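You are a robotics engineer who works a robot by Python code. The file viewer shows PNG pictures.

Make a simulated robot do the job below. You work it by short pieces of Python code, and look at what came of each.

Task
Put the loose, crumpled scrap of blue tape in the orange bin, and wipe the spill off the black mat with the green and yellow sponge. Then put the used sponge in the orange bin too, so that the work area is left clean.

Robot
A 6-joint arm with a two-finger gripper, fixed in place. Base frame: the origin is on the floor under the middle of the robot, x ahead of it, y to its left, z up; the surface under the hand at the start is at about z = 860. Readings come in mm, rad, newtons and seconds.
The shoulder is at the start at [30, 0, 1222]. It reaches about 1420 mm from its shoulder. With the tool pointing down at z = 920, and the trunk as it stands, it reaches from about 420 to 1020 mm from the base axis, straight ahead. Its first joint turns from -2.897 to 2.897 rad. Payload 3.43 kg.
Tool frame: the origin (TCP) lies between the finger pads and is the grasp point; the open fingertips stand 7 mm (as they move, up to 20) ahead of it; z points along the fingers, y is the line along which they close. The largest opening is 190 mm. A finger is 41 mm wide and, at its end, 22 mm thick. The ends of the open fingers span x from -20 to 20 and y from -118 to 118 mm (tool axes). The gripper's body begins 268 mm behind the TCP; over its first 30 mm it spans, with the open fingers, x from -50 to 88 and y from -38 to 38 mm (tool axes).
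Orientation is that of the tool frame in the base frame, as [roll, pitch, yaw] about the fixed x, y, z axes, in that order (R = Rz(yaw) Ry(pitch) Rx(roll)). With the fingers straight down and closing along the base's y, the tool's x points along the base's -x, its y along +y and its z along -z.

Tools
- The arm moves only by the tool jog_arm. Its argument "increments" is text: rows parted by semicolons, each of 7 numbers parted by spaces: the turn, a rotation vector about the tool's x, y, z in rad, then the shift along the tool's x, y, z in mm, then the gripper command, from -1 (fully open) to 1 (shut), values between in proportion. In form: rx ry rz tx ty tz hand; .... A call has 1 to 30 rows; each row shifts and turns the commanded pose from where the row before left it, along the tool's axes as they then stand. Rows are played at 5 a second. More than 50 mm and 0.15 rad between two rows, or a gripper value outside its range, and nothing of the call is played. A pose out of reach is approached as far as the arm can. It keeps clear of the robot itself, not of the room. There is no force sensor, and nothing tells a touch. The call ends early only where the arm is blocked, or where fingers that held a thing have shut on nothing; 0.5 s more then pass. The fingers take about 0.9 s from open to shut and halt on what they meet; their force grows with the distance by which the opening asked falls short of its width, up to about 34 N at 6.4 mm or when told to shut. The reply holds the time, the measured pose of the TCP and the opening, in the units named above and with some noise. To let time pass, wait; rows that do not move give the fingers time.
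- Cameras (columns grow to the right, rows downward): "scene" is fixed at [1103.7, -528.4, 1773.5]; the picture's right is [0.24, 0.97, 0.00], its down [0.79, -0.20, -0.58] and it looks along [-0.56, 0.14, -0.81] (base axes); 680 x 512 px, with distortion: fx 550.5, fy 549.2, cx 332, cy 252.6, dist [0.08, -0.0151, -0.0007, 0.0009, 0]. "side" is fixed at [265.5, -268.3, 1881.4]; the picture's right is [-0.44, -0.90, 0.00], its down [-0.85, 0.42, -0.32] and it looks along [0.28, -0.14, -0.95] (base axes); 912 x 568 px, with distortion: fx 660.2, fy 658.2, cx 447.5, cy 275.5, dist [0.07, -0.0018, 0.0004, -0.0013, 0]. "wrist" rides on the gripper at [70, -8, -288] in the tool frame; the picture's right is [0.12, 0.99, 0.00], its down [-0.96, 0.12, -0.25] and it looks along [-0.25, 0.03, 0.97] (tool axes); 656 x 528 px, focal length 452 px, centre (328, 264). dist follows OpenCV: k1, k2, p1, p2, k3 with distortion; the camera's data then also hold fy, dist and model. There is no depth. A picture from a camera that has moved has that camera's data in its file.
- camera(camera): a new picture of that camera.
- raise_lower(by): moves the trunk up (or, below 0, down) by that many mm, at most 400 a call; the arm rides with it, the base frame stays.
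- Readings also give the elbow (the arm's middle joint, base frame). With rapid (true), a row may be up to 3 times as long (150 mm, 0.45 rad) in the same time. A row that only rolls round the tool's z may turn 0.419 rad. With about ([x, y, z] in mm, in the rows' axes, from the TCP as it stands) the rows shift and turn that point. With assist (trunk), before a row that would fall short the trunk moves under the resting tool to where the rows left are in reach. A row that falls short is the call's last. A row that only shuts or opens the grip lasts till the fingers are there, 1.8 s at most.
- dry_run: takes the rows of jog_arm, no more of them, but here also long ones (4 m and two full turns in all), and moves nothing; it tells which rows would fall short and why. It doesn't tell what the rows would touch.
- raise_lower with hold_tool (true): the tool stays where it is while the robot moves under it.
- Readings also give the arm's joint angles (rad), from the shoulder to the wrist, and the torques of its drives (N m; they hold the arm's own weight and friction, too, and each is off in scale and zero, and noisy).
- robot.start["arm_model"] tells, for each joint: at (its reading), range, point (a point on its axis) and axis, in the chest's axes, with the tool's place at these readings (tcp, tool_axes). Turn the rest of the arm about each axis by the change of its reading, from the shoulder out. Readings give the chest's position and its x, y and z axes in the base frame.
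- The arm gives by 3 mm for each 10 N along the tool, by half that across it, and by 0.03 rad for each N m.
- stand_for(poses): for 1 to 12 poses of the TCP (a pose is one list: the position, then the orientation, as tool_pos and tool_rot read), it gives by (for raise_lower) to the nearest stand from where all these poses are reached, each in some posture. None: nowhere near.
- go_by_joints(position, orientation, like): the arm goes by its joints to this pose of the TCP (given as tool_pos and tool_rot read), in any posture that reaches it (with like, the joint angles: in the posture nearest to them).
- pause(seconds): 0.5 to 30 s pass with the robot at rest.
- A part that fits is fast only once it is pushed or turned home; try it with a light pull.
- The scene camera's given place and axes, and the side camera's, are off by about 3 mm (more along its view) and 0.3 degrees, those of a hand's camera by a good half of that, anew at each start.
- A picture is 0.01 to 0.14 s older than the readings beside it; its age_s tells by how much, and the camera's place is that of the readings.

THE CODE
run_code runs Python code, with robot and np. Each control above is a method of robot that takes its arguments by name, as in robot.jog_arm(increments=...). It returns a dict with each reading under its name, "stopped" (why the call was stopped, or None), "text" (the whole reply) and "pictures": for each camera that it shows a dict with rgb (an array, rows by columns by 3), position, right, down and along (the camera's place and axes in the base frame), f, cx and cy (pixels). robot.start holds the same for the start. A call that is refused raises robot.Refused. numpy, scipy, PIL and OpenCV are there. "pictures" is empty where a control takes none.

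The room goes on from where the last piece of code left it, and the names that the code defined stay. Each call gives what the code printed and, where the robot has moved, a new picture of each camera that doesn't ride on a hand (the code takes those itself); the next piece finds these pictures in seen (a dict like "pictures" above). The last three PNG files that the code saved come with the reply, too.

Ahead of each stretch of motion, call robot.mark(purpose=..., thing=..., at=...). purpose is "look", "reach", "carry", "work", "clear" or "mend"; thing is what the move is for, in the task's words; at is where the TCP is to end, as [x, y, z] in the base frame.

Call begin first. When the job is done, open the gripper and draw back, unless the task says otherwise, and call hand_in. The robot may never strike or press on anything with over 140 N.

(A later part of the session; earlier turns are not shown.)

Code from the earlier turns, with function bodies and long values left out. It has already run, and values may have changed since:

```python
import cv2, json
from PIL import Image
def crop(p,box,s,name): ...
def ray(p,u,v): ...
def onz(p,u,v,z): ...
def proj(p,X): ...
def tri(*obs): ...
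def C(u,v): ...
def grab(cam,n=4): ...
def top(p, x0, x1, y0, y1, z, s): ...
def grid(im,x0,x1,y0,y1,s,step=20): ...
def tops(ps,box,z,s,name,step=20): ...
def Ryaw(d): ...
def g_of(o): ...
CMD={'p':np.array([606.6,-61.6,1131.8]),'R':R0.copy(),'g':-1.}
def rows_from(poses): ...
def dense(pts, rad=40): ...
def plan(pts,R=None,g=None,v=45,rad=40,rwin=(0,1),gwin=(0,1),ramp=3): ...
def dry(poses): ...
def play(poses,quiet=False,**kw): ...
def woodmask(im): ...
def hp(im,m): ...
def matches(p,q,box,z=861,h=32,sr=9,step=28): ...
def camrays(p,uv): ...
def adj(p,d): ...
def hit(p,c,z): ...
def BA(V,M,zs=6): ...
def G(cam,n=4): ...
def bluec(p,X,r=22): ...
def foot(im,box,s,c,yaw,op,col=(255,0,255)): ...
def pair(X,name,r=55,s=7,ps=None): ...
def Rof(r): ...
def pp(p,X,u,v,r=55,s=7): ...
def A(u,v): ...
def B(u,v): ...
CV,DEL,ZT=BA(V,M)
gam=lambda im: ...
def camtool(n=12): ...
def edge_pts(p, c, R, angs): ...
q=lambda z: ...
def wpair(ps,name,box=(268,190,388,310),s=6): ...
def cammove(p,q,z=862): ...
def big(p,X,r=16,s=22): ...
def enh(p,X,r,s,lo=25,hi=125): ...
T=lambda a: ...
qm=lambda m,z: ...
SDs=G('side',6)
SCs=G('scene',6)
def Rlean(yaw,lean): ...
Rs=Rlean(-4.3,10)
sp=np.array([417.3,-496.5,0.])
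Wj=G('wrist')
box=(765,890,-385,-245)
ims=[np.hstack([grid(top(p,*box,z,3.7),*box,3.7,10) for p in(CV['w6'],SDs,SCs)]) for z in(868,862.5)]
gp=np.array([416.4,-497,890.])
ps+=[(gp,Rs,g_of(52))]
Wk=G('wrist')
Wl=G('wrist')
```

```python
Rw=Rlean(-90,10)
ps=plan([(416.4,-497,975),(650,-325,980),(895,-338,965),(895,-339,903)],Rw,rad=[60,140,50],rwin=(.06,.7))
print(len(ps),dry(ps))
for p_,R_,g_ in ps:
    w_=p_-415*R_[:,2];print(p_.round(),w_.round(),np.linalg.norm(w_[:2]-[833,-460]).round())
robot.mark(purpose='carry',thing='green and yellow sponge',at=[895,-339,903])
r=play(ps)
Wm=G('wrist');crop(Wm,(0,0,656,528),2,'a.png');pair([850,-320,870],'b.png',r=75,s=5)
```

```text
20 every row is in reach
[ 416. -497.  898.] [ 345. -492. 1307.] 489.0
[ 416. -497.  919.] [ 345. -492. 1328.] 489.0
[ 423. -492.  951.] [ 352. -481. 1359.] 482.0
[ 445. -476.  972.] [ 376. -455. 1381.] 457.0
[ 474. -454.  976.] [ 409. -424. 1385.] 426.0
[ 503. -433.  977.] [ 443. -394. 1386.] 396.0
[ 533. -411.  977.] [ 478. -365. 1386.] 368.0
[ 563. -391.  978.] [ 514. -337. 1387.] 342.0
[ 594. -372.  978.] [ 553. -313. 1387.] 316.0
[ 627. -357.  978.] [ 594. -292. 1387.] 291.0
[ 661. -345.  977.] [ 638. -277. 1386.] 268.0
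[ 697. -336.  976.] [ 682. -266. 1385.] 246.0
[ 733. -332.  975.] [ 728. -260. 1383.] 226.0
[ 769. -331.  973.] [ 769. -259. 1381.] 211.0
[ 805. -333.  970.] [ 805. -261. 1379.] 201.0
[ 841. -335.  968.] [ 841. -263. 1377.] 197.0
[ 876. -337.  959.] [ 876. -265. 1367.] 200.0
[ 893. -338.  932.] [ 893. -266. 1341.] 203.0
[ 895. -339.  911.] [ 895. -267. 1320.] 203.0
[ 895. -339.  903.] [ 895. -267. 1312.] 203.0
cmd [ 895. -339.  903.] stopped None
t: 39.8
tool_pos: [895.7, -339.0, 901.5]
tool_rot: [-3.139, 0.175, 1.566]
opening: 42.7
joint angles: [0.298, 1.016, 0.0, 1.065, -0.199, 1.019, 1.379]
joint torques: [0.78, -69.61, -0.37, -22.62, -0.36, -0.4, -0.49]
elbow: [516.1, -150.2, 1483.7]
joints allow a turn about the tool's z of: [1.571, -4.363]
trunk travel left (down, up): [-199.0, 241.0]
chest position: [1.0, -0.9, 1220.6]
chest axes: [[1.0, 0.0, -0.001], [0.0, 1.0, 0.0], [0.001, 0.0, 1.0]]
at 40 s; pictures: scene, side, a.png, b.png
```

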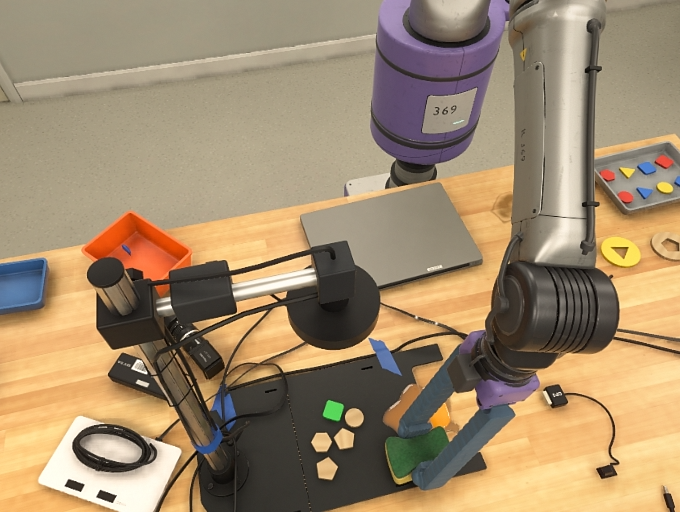

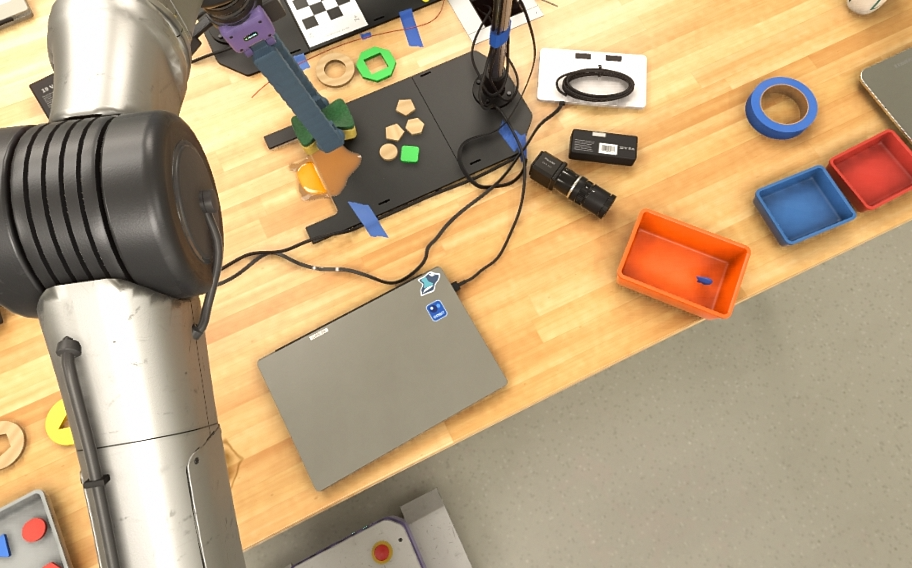

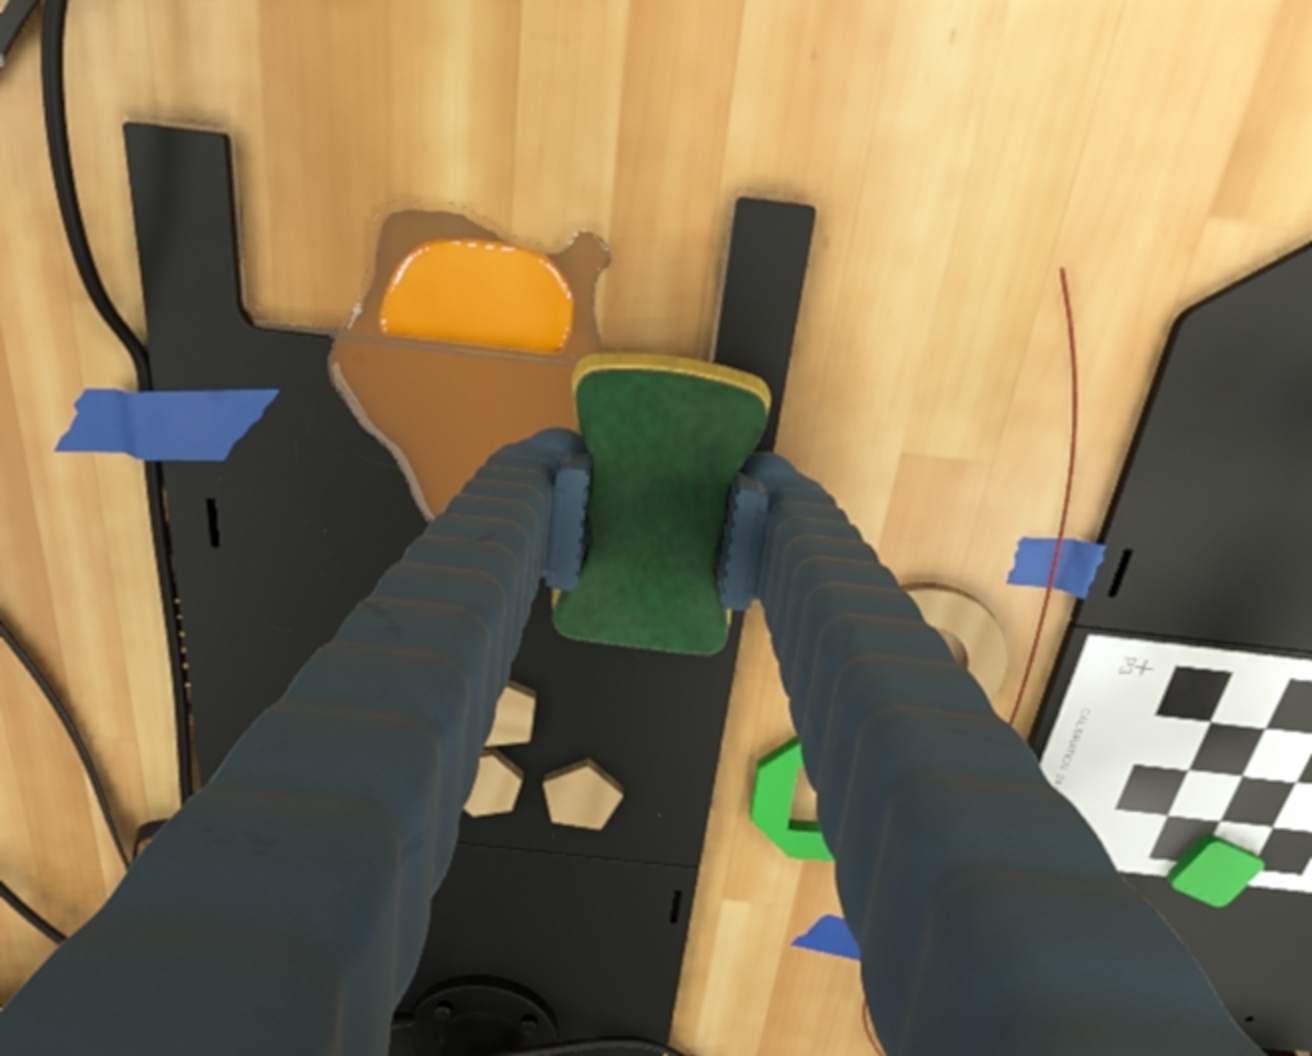

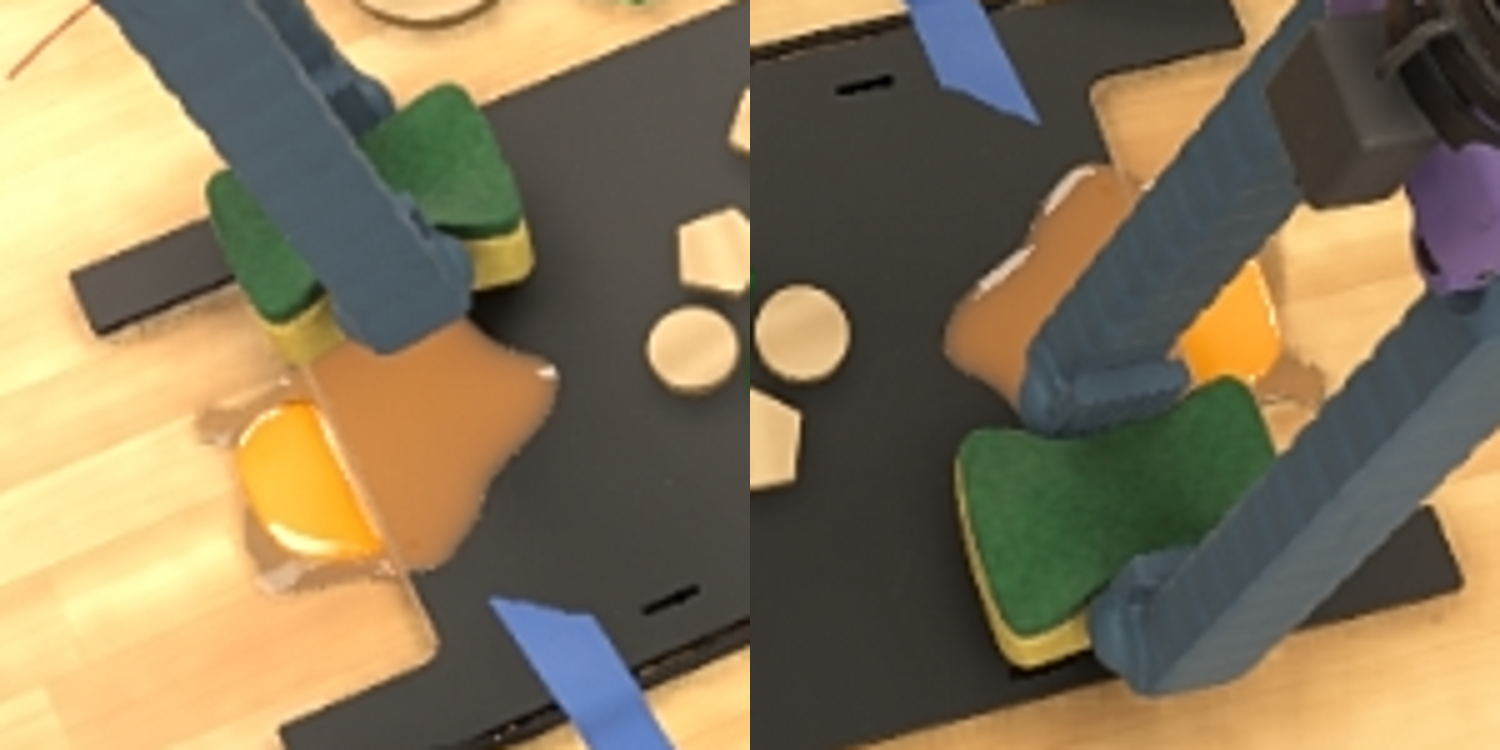

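```python
robot.mark(purpose='work',thing='spill on the black mat',at=[787,-339,892])
ps=plan([(895,-339,892),(787,-339,892)],Rw,v=8,rad=3,ramp=2)
r=play(ps)
Wn=G('wrist');crop(Wn,(0,0,656,528),2,'a.png');pair([830,-320,870],'b.png',r=75,s=5)
wpair([Wm,Wn],'c.png',box=(228,150,428,350),s=4)
```

```text
cmd [ 787. -339.  892.] stopped None
t: 43.4
tool_pos: [789.1, -338.9, 893.4]
tool_rot: [3.135, 0.179, 1.566]
opening: 43.0
joint angles: [0.337, 0.846, 0.0, 1.478, -0.241, 0.766, 1.408]
joint torques: [1.35, -54.54, -0.55, -14.99, -0.15, 0.78, -0.48]
elbow: [459.6, -150.9, 1566.2]
joints allow a turn about the tool's z of: [1.571, -4.363]
trunk travel left (down, up): [-199.0, 241.0]
chest position: [0.8, -0.8, 1220.6]
chest axes: [[1.0, 0.0, -0.0009], [0.0, 1.0, -0.0001], [0.0009, 0.0001, 1.0]]
at 43 s; pictures: scene, side, a.png, b.png, c.png
```

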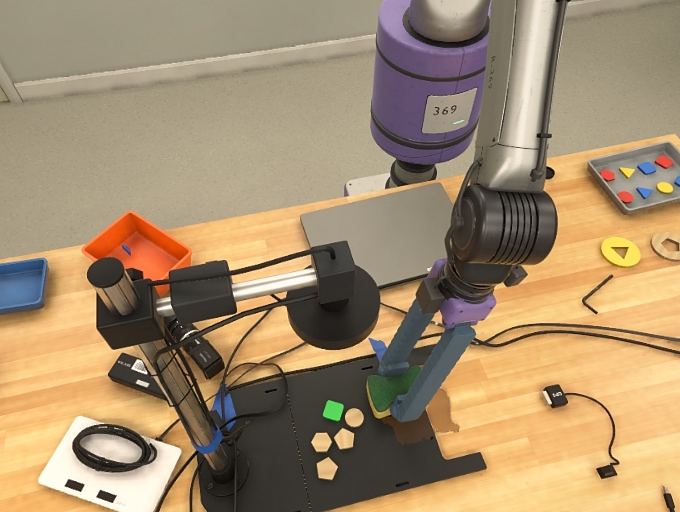

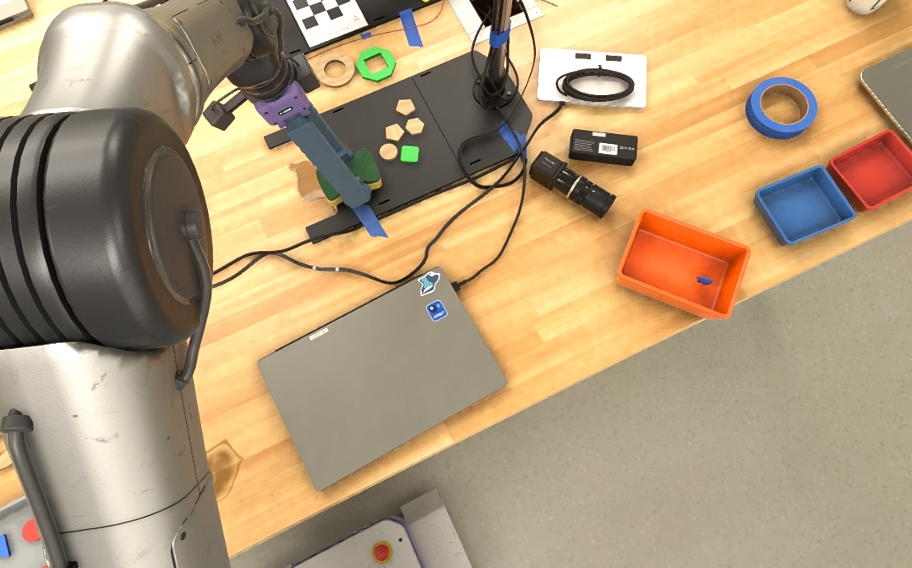

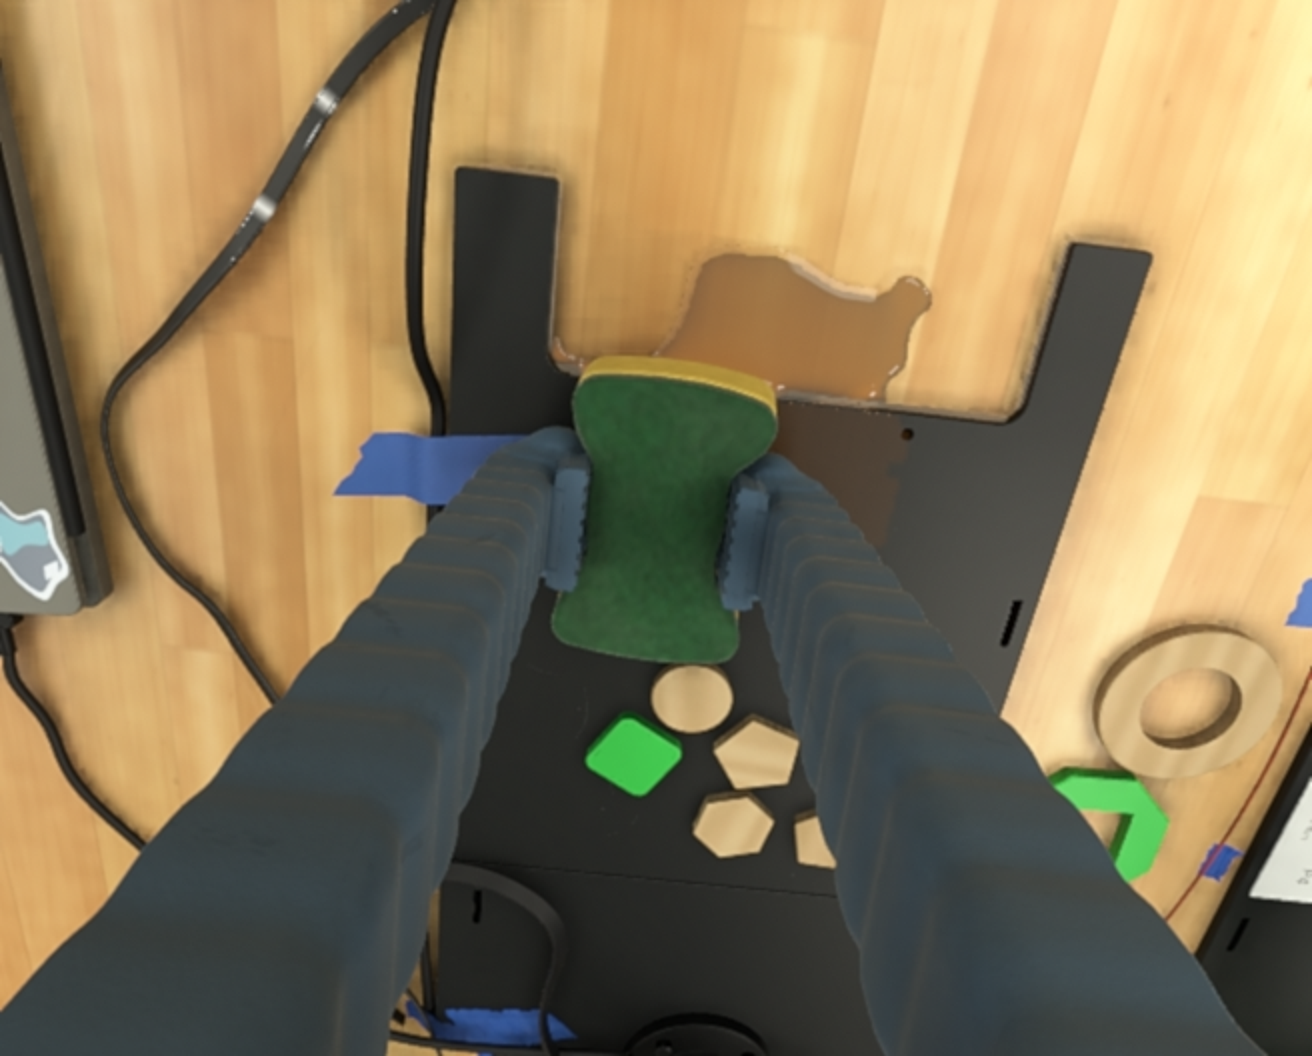

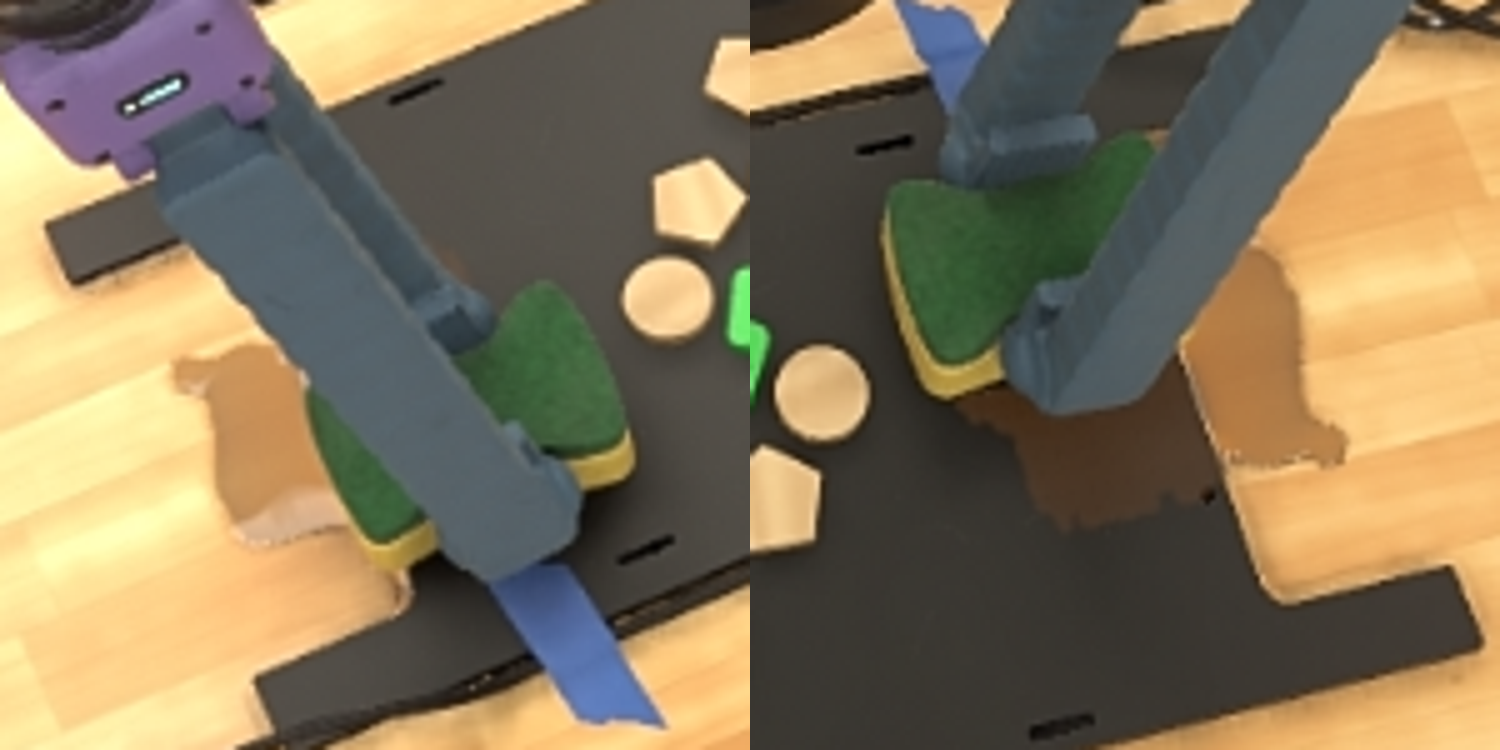

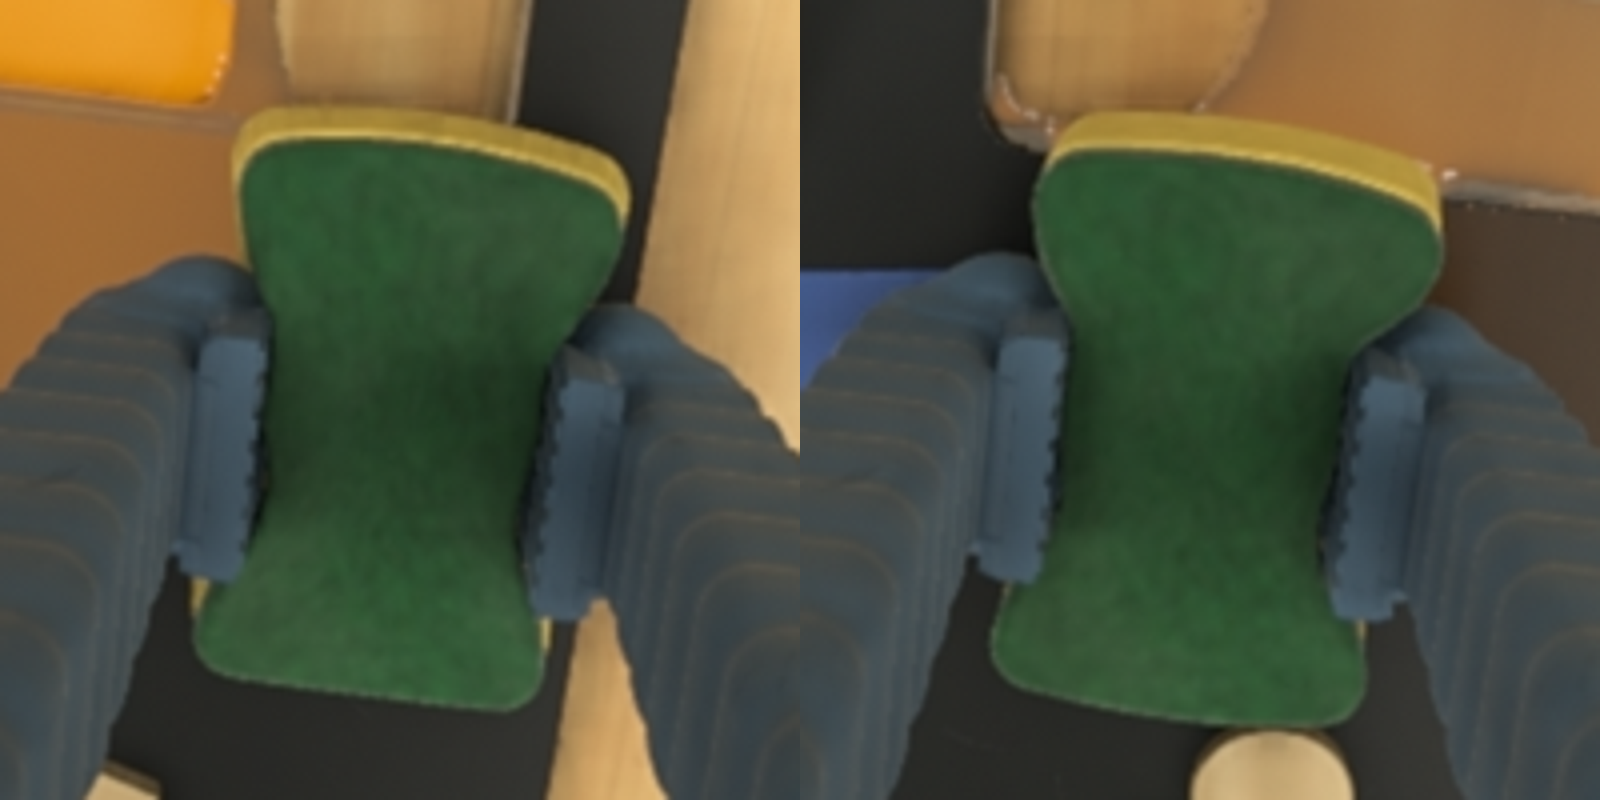

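```python
robot.mark(purpose='work',thing='spill on the black mat',at=[897,-339,891])
ps=plan([(795,-339,891),(897,-339,891)],Rw,v=8,rad=3,ramp=2)
r=play(ps)
def view(box=(710,940,-420,-220),s=2.6):
    w=G('wrist');sd=G('side');sc=G('scene');crop(w,(0,0,656,528),2,'a.png')
    Image.fromarray(np.hstack([grid(gam(top(p,*box,867,s)),*box,s,50) for p in(w,sd,sc)])).save('b.png');return w,sd,sc
Wo,_,_=view()
```

```text
cmd [ 897. -339.  891.] stopped None
t: 46.9
tool_pos: [896.4, -340.0, 893.2]
tool_rot: [-3.135, 0.177, 1.565]
opening: 43.0
joint angles: [0.298, 1.03, 0.0, 1.058, -0.201, 1.016, 1.381]
joint torques: [-1.44, -64.83, -0.47, -21.71, 0.34, -1.76, -0.43]
elbow: [520.1, -151.1, 1479.8]
joints allow a turn about the tool's z of: [1.571, -4.363]
trunk travel left (down, up): [-199.0, 241.0]
chest position: [0.5, -0.8, 1220.6]
chest axes: [[1.0, 0.0, -0.0006], [0.0, 1.0, -0.0001], [0.0006, 0.0001, 1.0]]
at 47 s; pictures: scene, side, a.png, b.png
```

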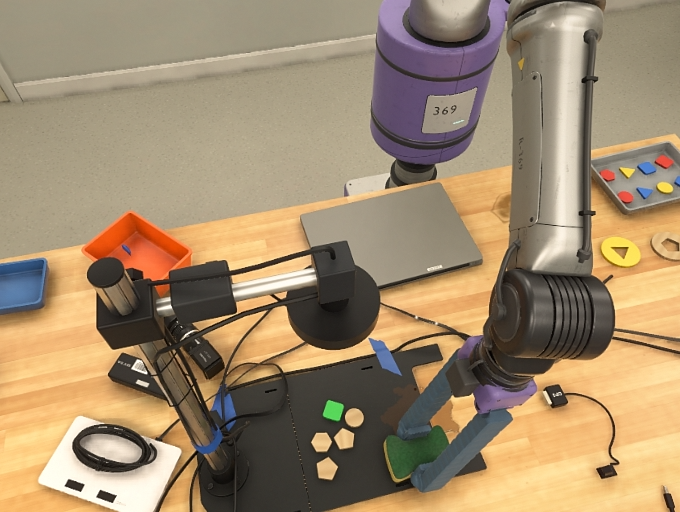

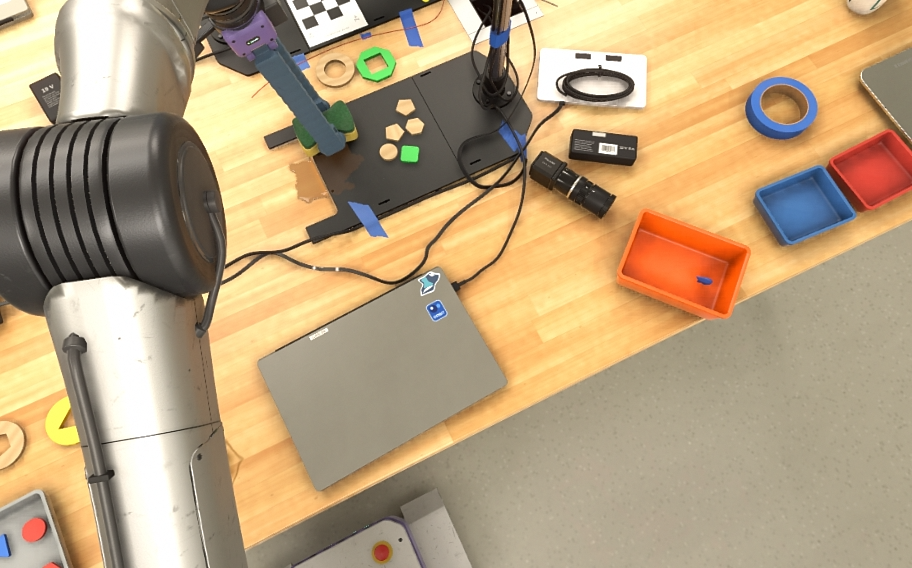

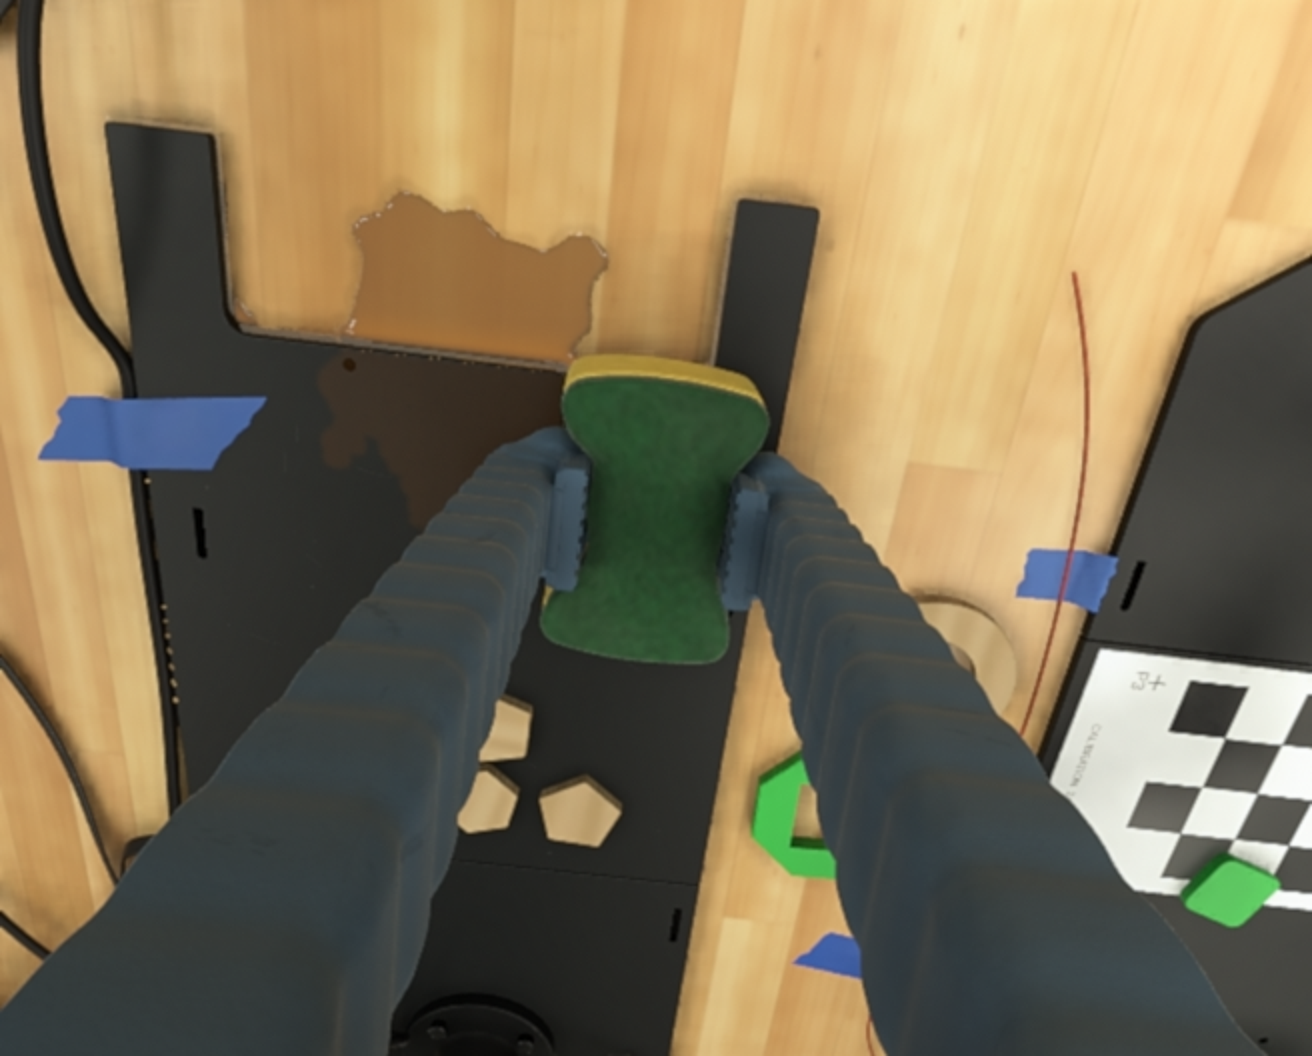

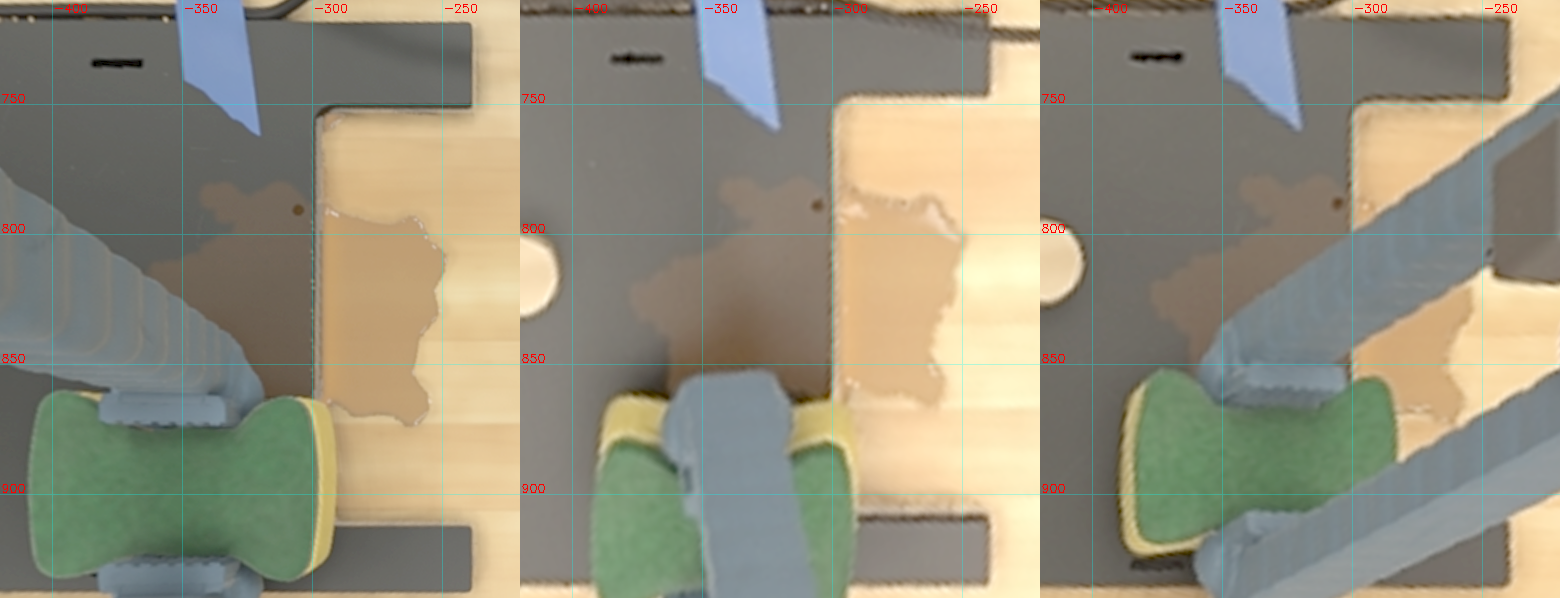

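```python
def col(p,X,r=2):
    u,v=proj(p,X)[0].round().astype(int);return p['rgb'][v-r:v+r+1,u-r:u+r+1].reshape(-1,3).mean(0).round(1)
print(col(Wm,[820,-315,867.5]),col(Wn,[850,-310,867.5]),col(Wo,[820,-315,867.5]),col(Wo,[770,-360,867.5]))
def strokes(pts,v=12,R=None):
    keep=dict(CMD);out=[]
    for p_ in pts:
        s_=plan([p_],R if R is not None else CMD['R'],v=v,ramp=2);out+=s_;CMD['p'],CMD['R']=s_[-1][0],s_[-1][1]
    CMD.update(keep);return out
robot.mark(purpose='work',thing='spill on the black mat',at=[897,-339,890])
r=play(strokes([(783,-339,890),(897,-339,890)],v=12))
Wp,_,_=view();print(col(Wp,[820,-315,867.5]),col(Wp,[770,-360,867.5]))
```

```text
[158.1 106.1  54.4] [76.6 63.6 50.6] [55.  44.6 34.4] [45.8 46.4 42.6]
cmd [ 897. -339.  890.] stopped None
t: 52.1
tool_pos: [896.1, -340.2, 893.0]
tool_rot: [-3.135, 0.177, 1.565]
opening: 43.0
joint angles: [0.298, 1.03, 0.0, 1.059, -0.201, 1.014, 1.381]
joint torques: [-1.11, -65.22, -0.43, -21.83, 0.21, -1.71, -0.44]
elbow: [520.1, -151.1, 1479.8]
joints allow a turn about the tool's z of: [1.571, -4.363]
trunk travel left (down, up): [-199.0, 241.0]
chest position: [0.6, -0.9, 1220.6]
chest axes: [[1.0, 0.0, -0.0007], [0.0, 1.0, 0.0], [0.0007, 0.0, 1.0]]
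[47.  40.8 33.9] [43.8 44.4 41. ]
at 52 s; pictures: scene, side, a.png, b.png
```

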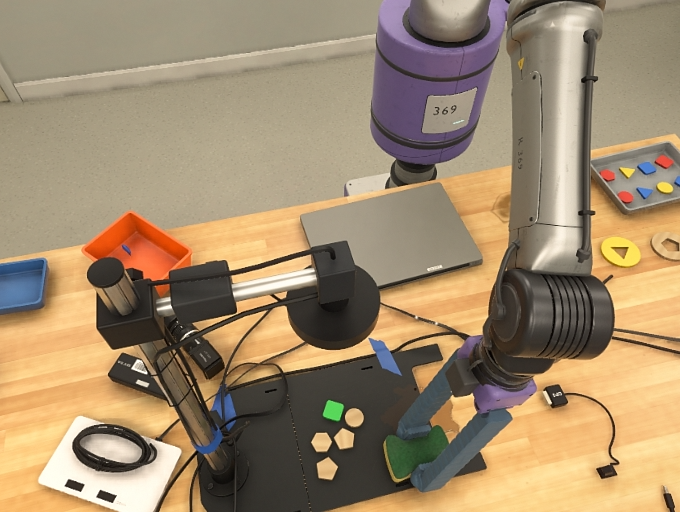

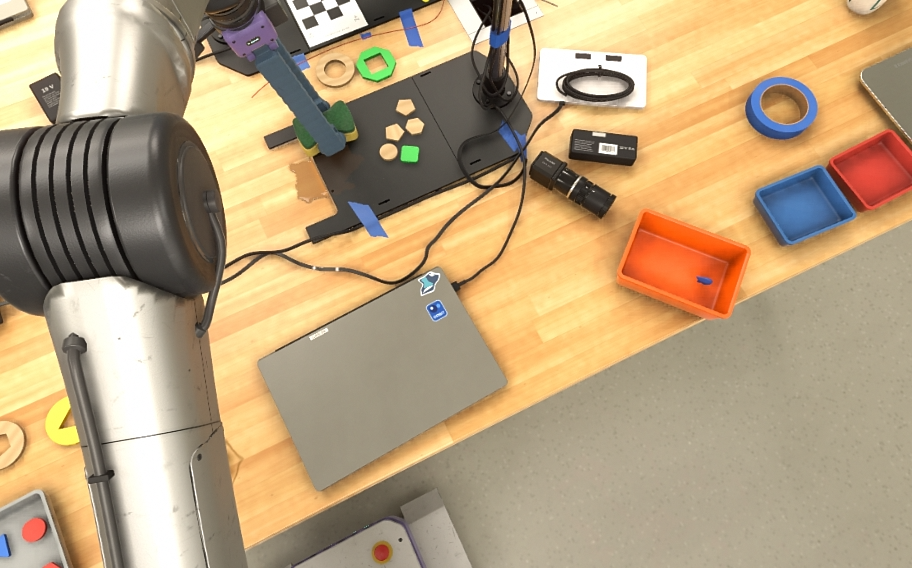

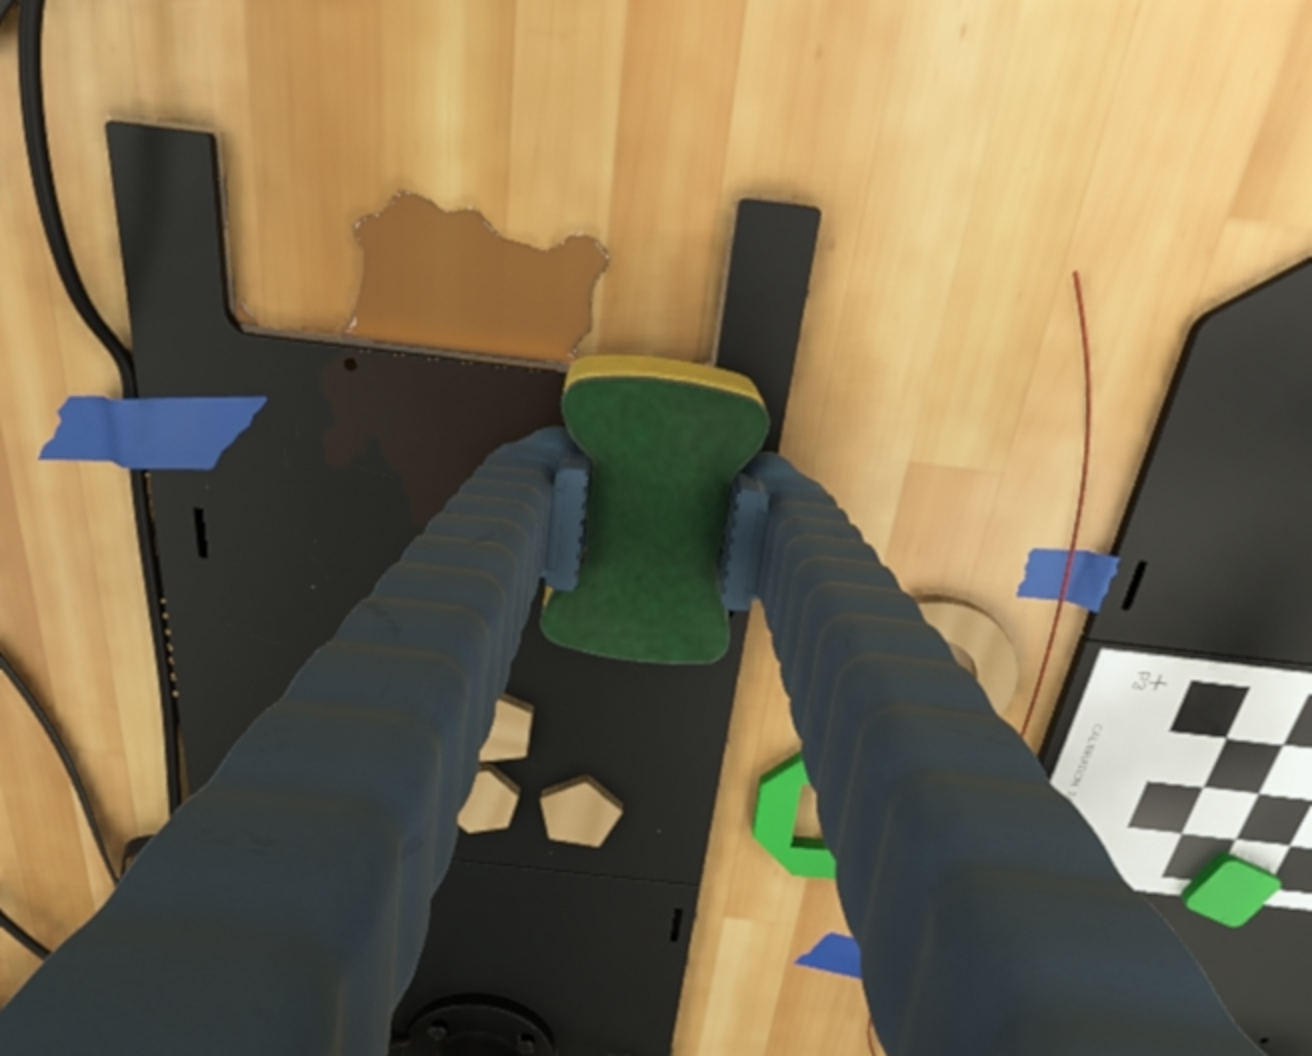

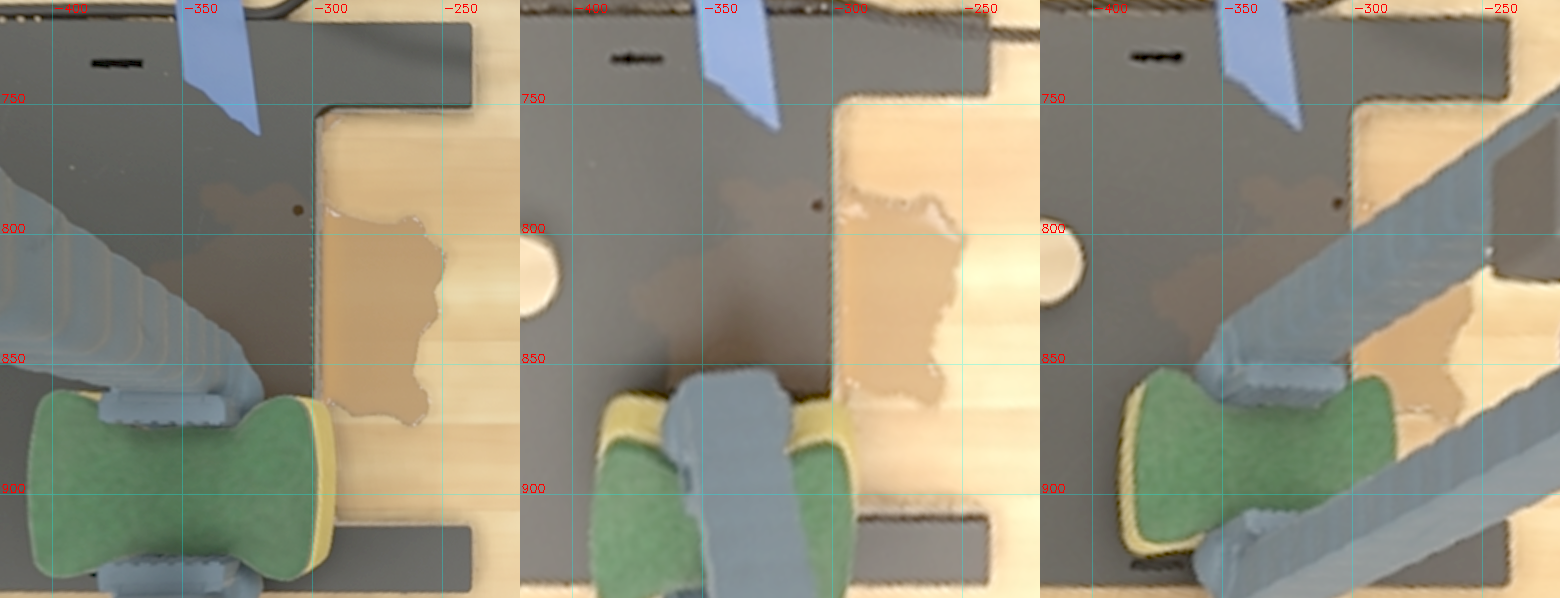

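```python
robot.mark(purpose='work',thing='spill on the black mat',at=[897,-339,889])
for i in range(2):
    r=play(strokes([(781,-339,889),(897,-339,889)],v=15),quiet=i==0)
    Wq=G('wrist');print(col(Wq,[820,-315,867.5]),col(Wq,[770,-360,867.5]))
Wq,_,_=view()
```

```text
[46.9 43.2 36.9] [47.7 48.  44.3]
cmd [ 897. -339.  889.] stopped None
t: 60.8
tool_pos: [895.6, -338.4, 890.2]
tool_rot: [-3.135, 0.178, 1.565]
opening: 43.0
joint angles: [0.297, 1.031, 0.0, 1.059, -0.201, 1.016, 1.382]
joint torques: [-1.58, -64.42, -0.53, -21.72, 0.52, -1.75, -0.41]
elbow: [518.9, -149.0, 1476.2]
joints allow a turn about the tool's z of: [1.571, -4.363]
trunk travel left (down, up): [-199.0, 241.0]
chest position: [1.0, 0.4, 1221.7]
chest axes: [[1.0, 0.0, -0.0006], [0.0, 1.0, -0.0001], [0.0006, 0.0001, 1.0]]
[41.9 41.  36.8] [46.7 47.5 43.8]
at 61 s; pictures: scene, side, a.png, b.png
```

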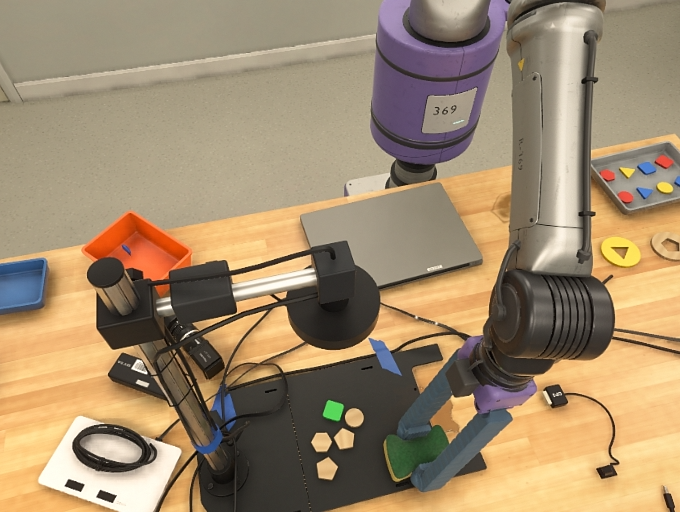

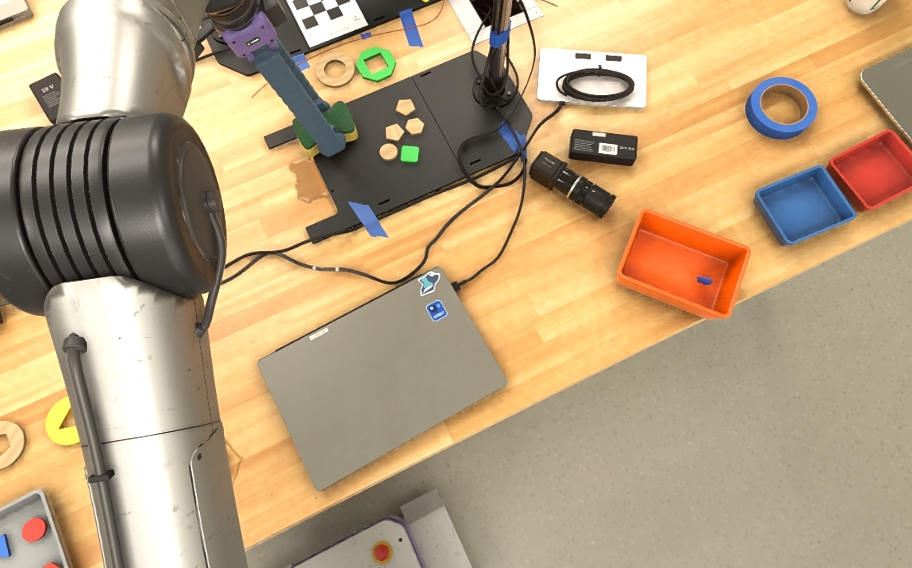

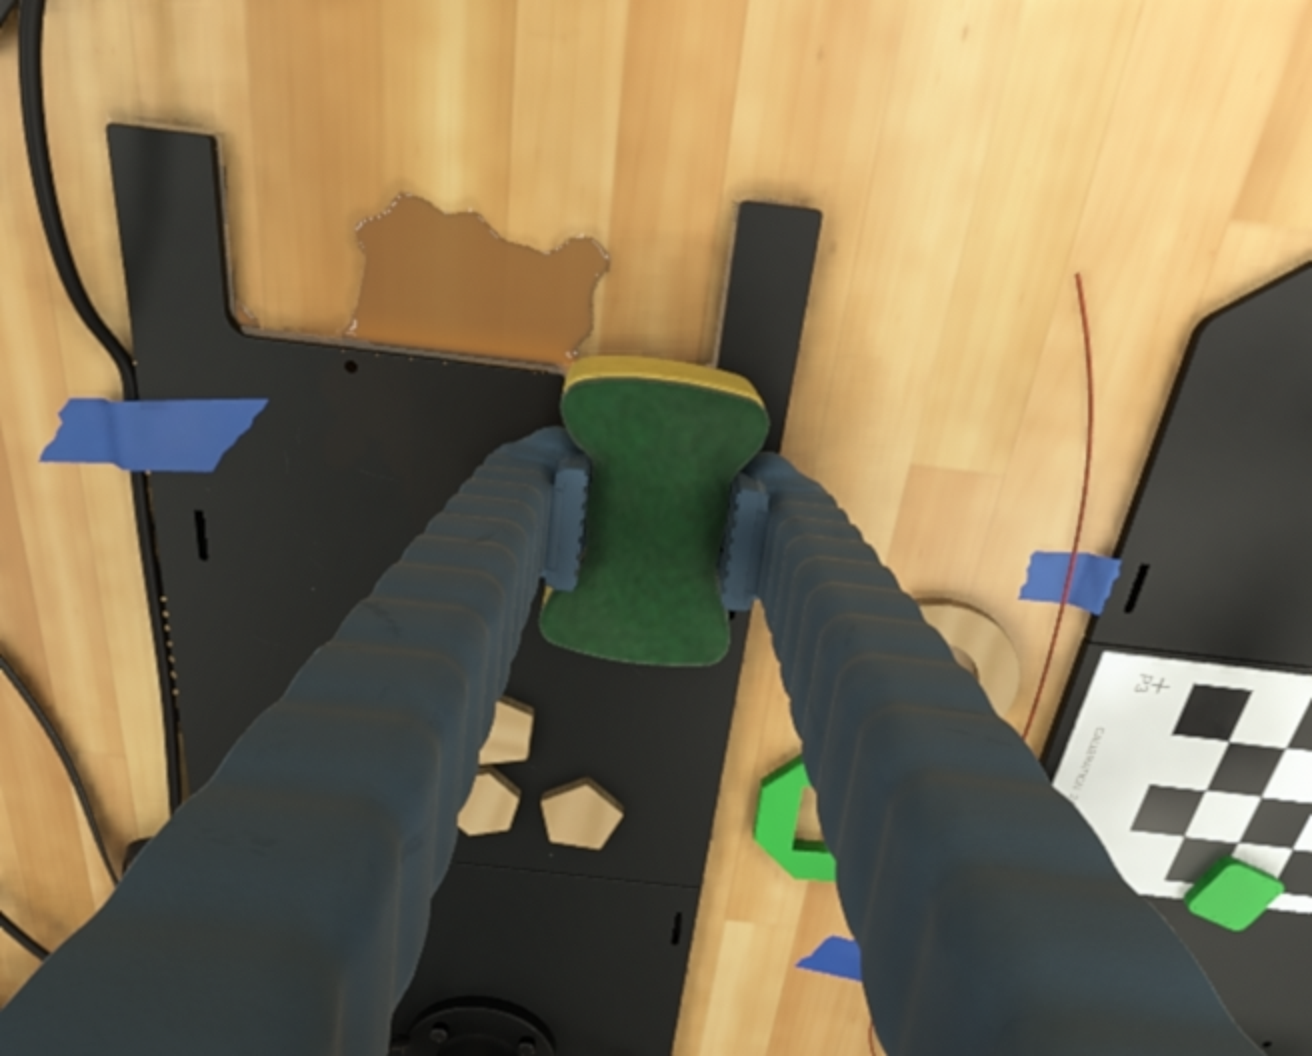

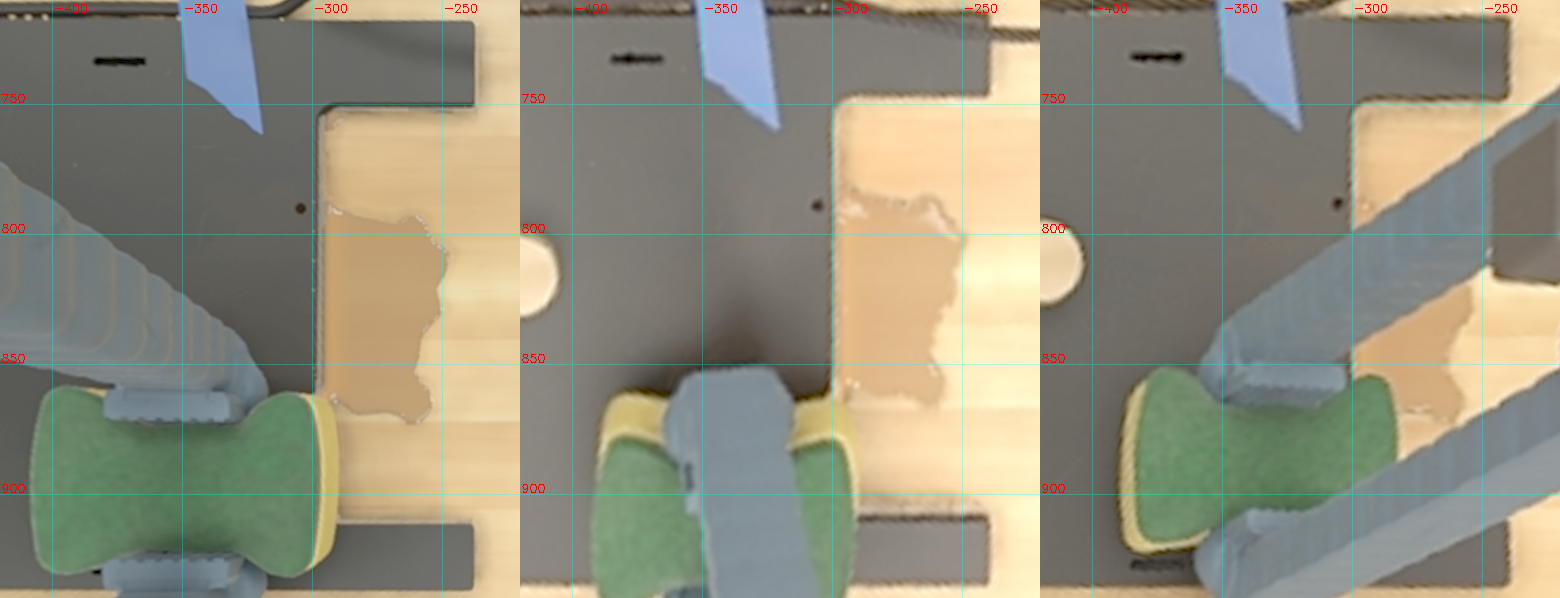

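```python
def resid(ps,box=(710,940,-420,-220),s=2.6,name='a.png'):
    ims=[]
    for p in ps:
        t=top(p,*box,867.5,s).astype(np.float32);d=cv2.GaussianBlur((t[...,0]-t[...,2])/(t[...,1]+10),(0,0),2)
        ref=np.median(d[int(45*s):int(60*s),int(20*s):int(45*s)]);ims.append(grid(cv2.applyColorMap(np.clip((d-ref+.03)*1200,0,255).astype(np.uint8),cv2.COLORMAP_INFERNO)[...,::-1],*box,s,50))
    Image.fromarray(np.hstack(ims)).save(name)
resid([G('wrist',12),G('side',12),G('scene',12)])
resid([Wo,Wp,Wq],name='b.png')
```

```text
at 61 s; pictures: a.png, b.png
```

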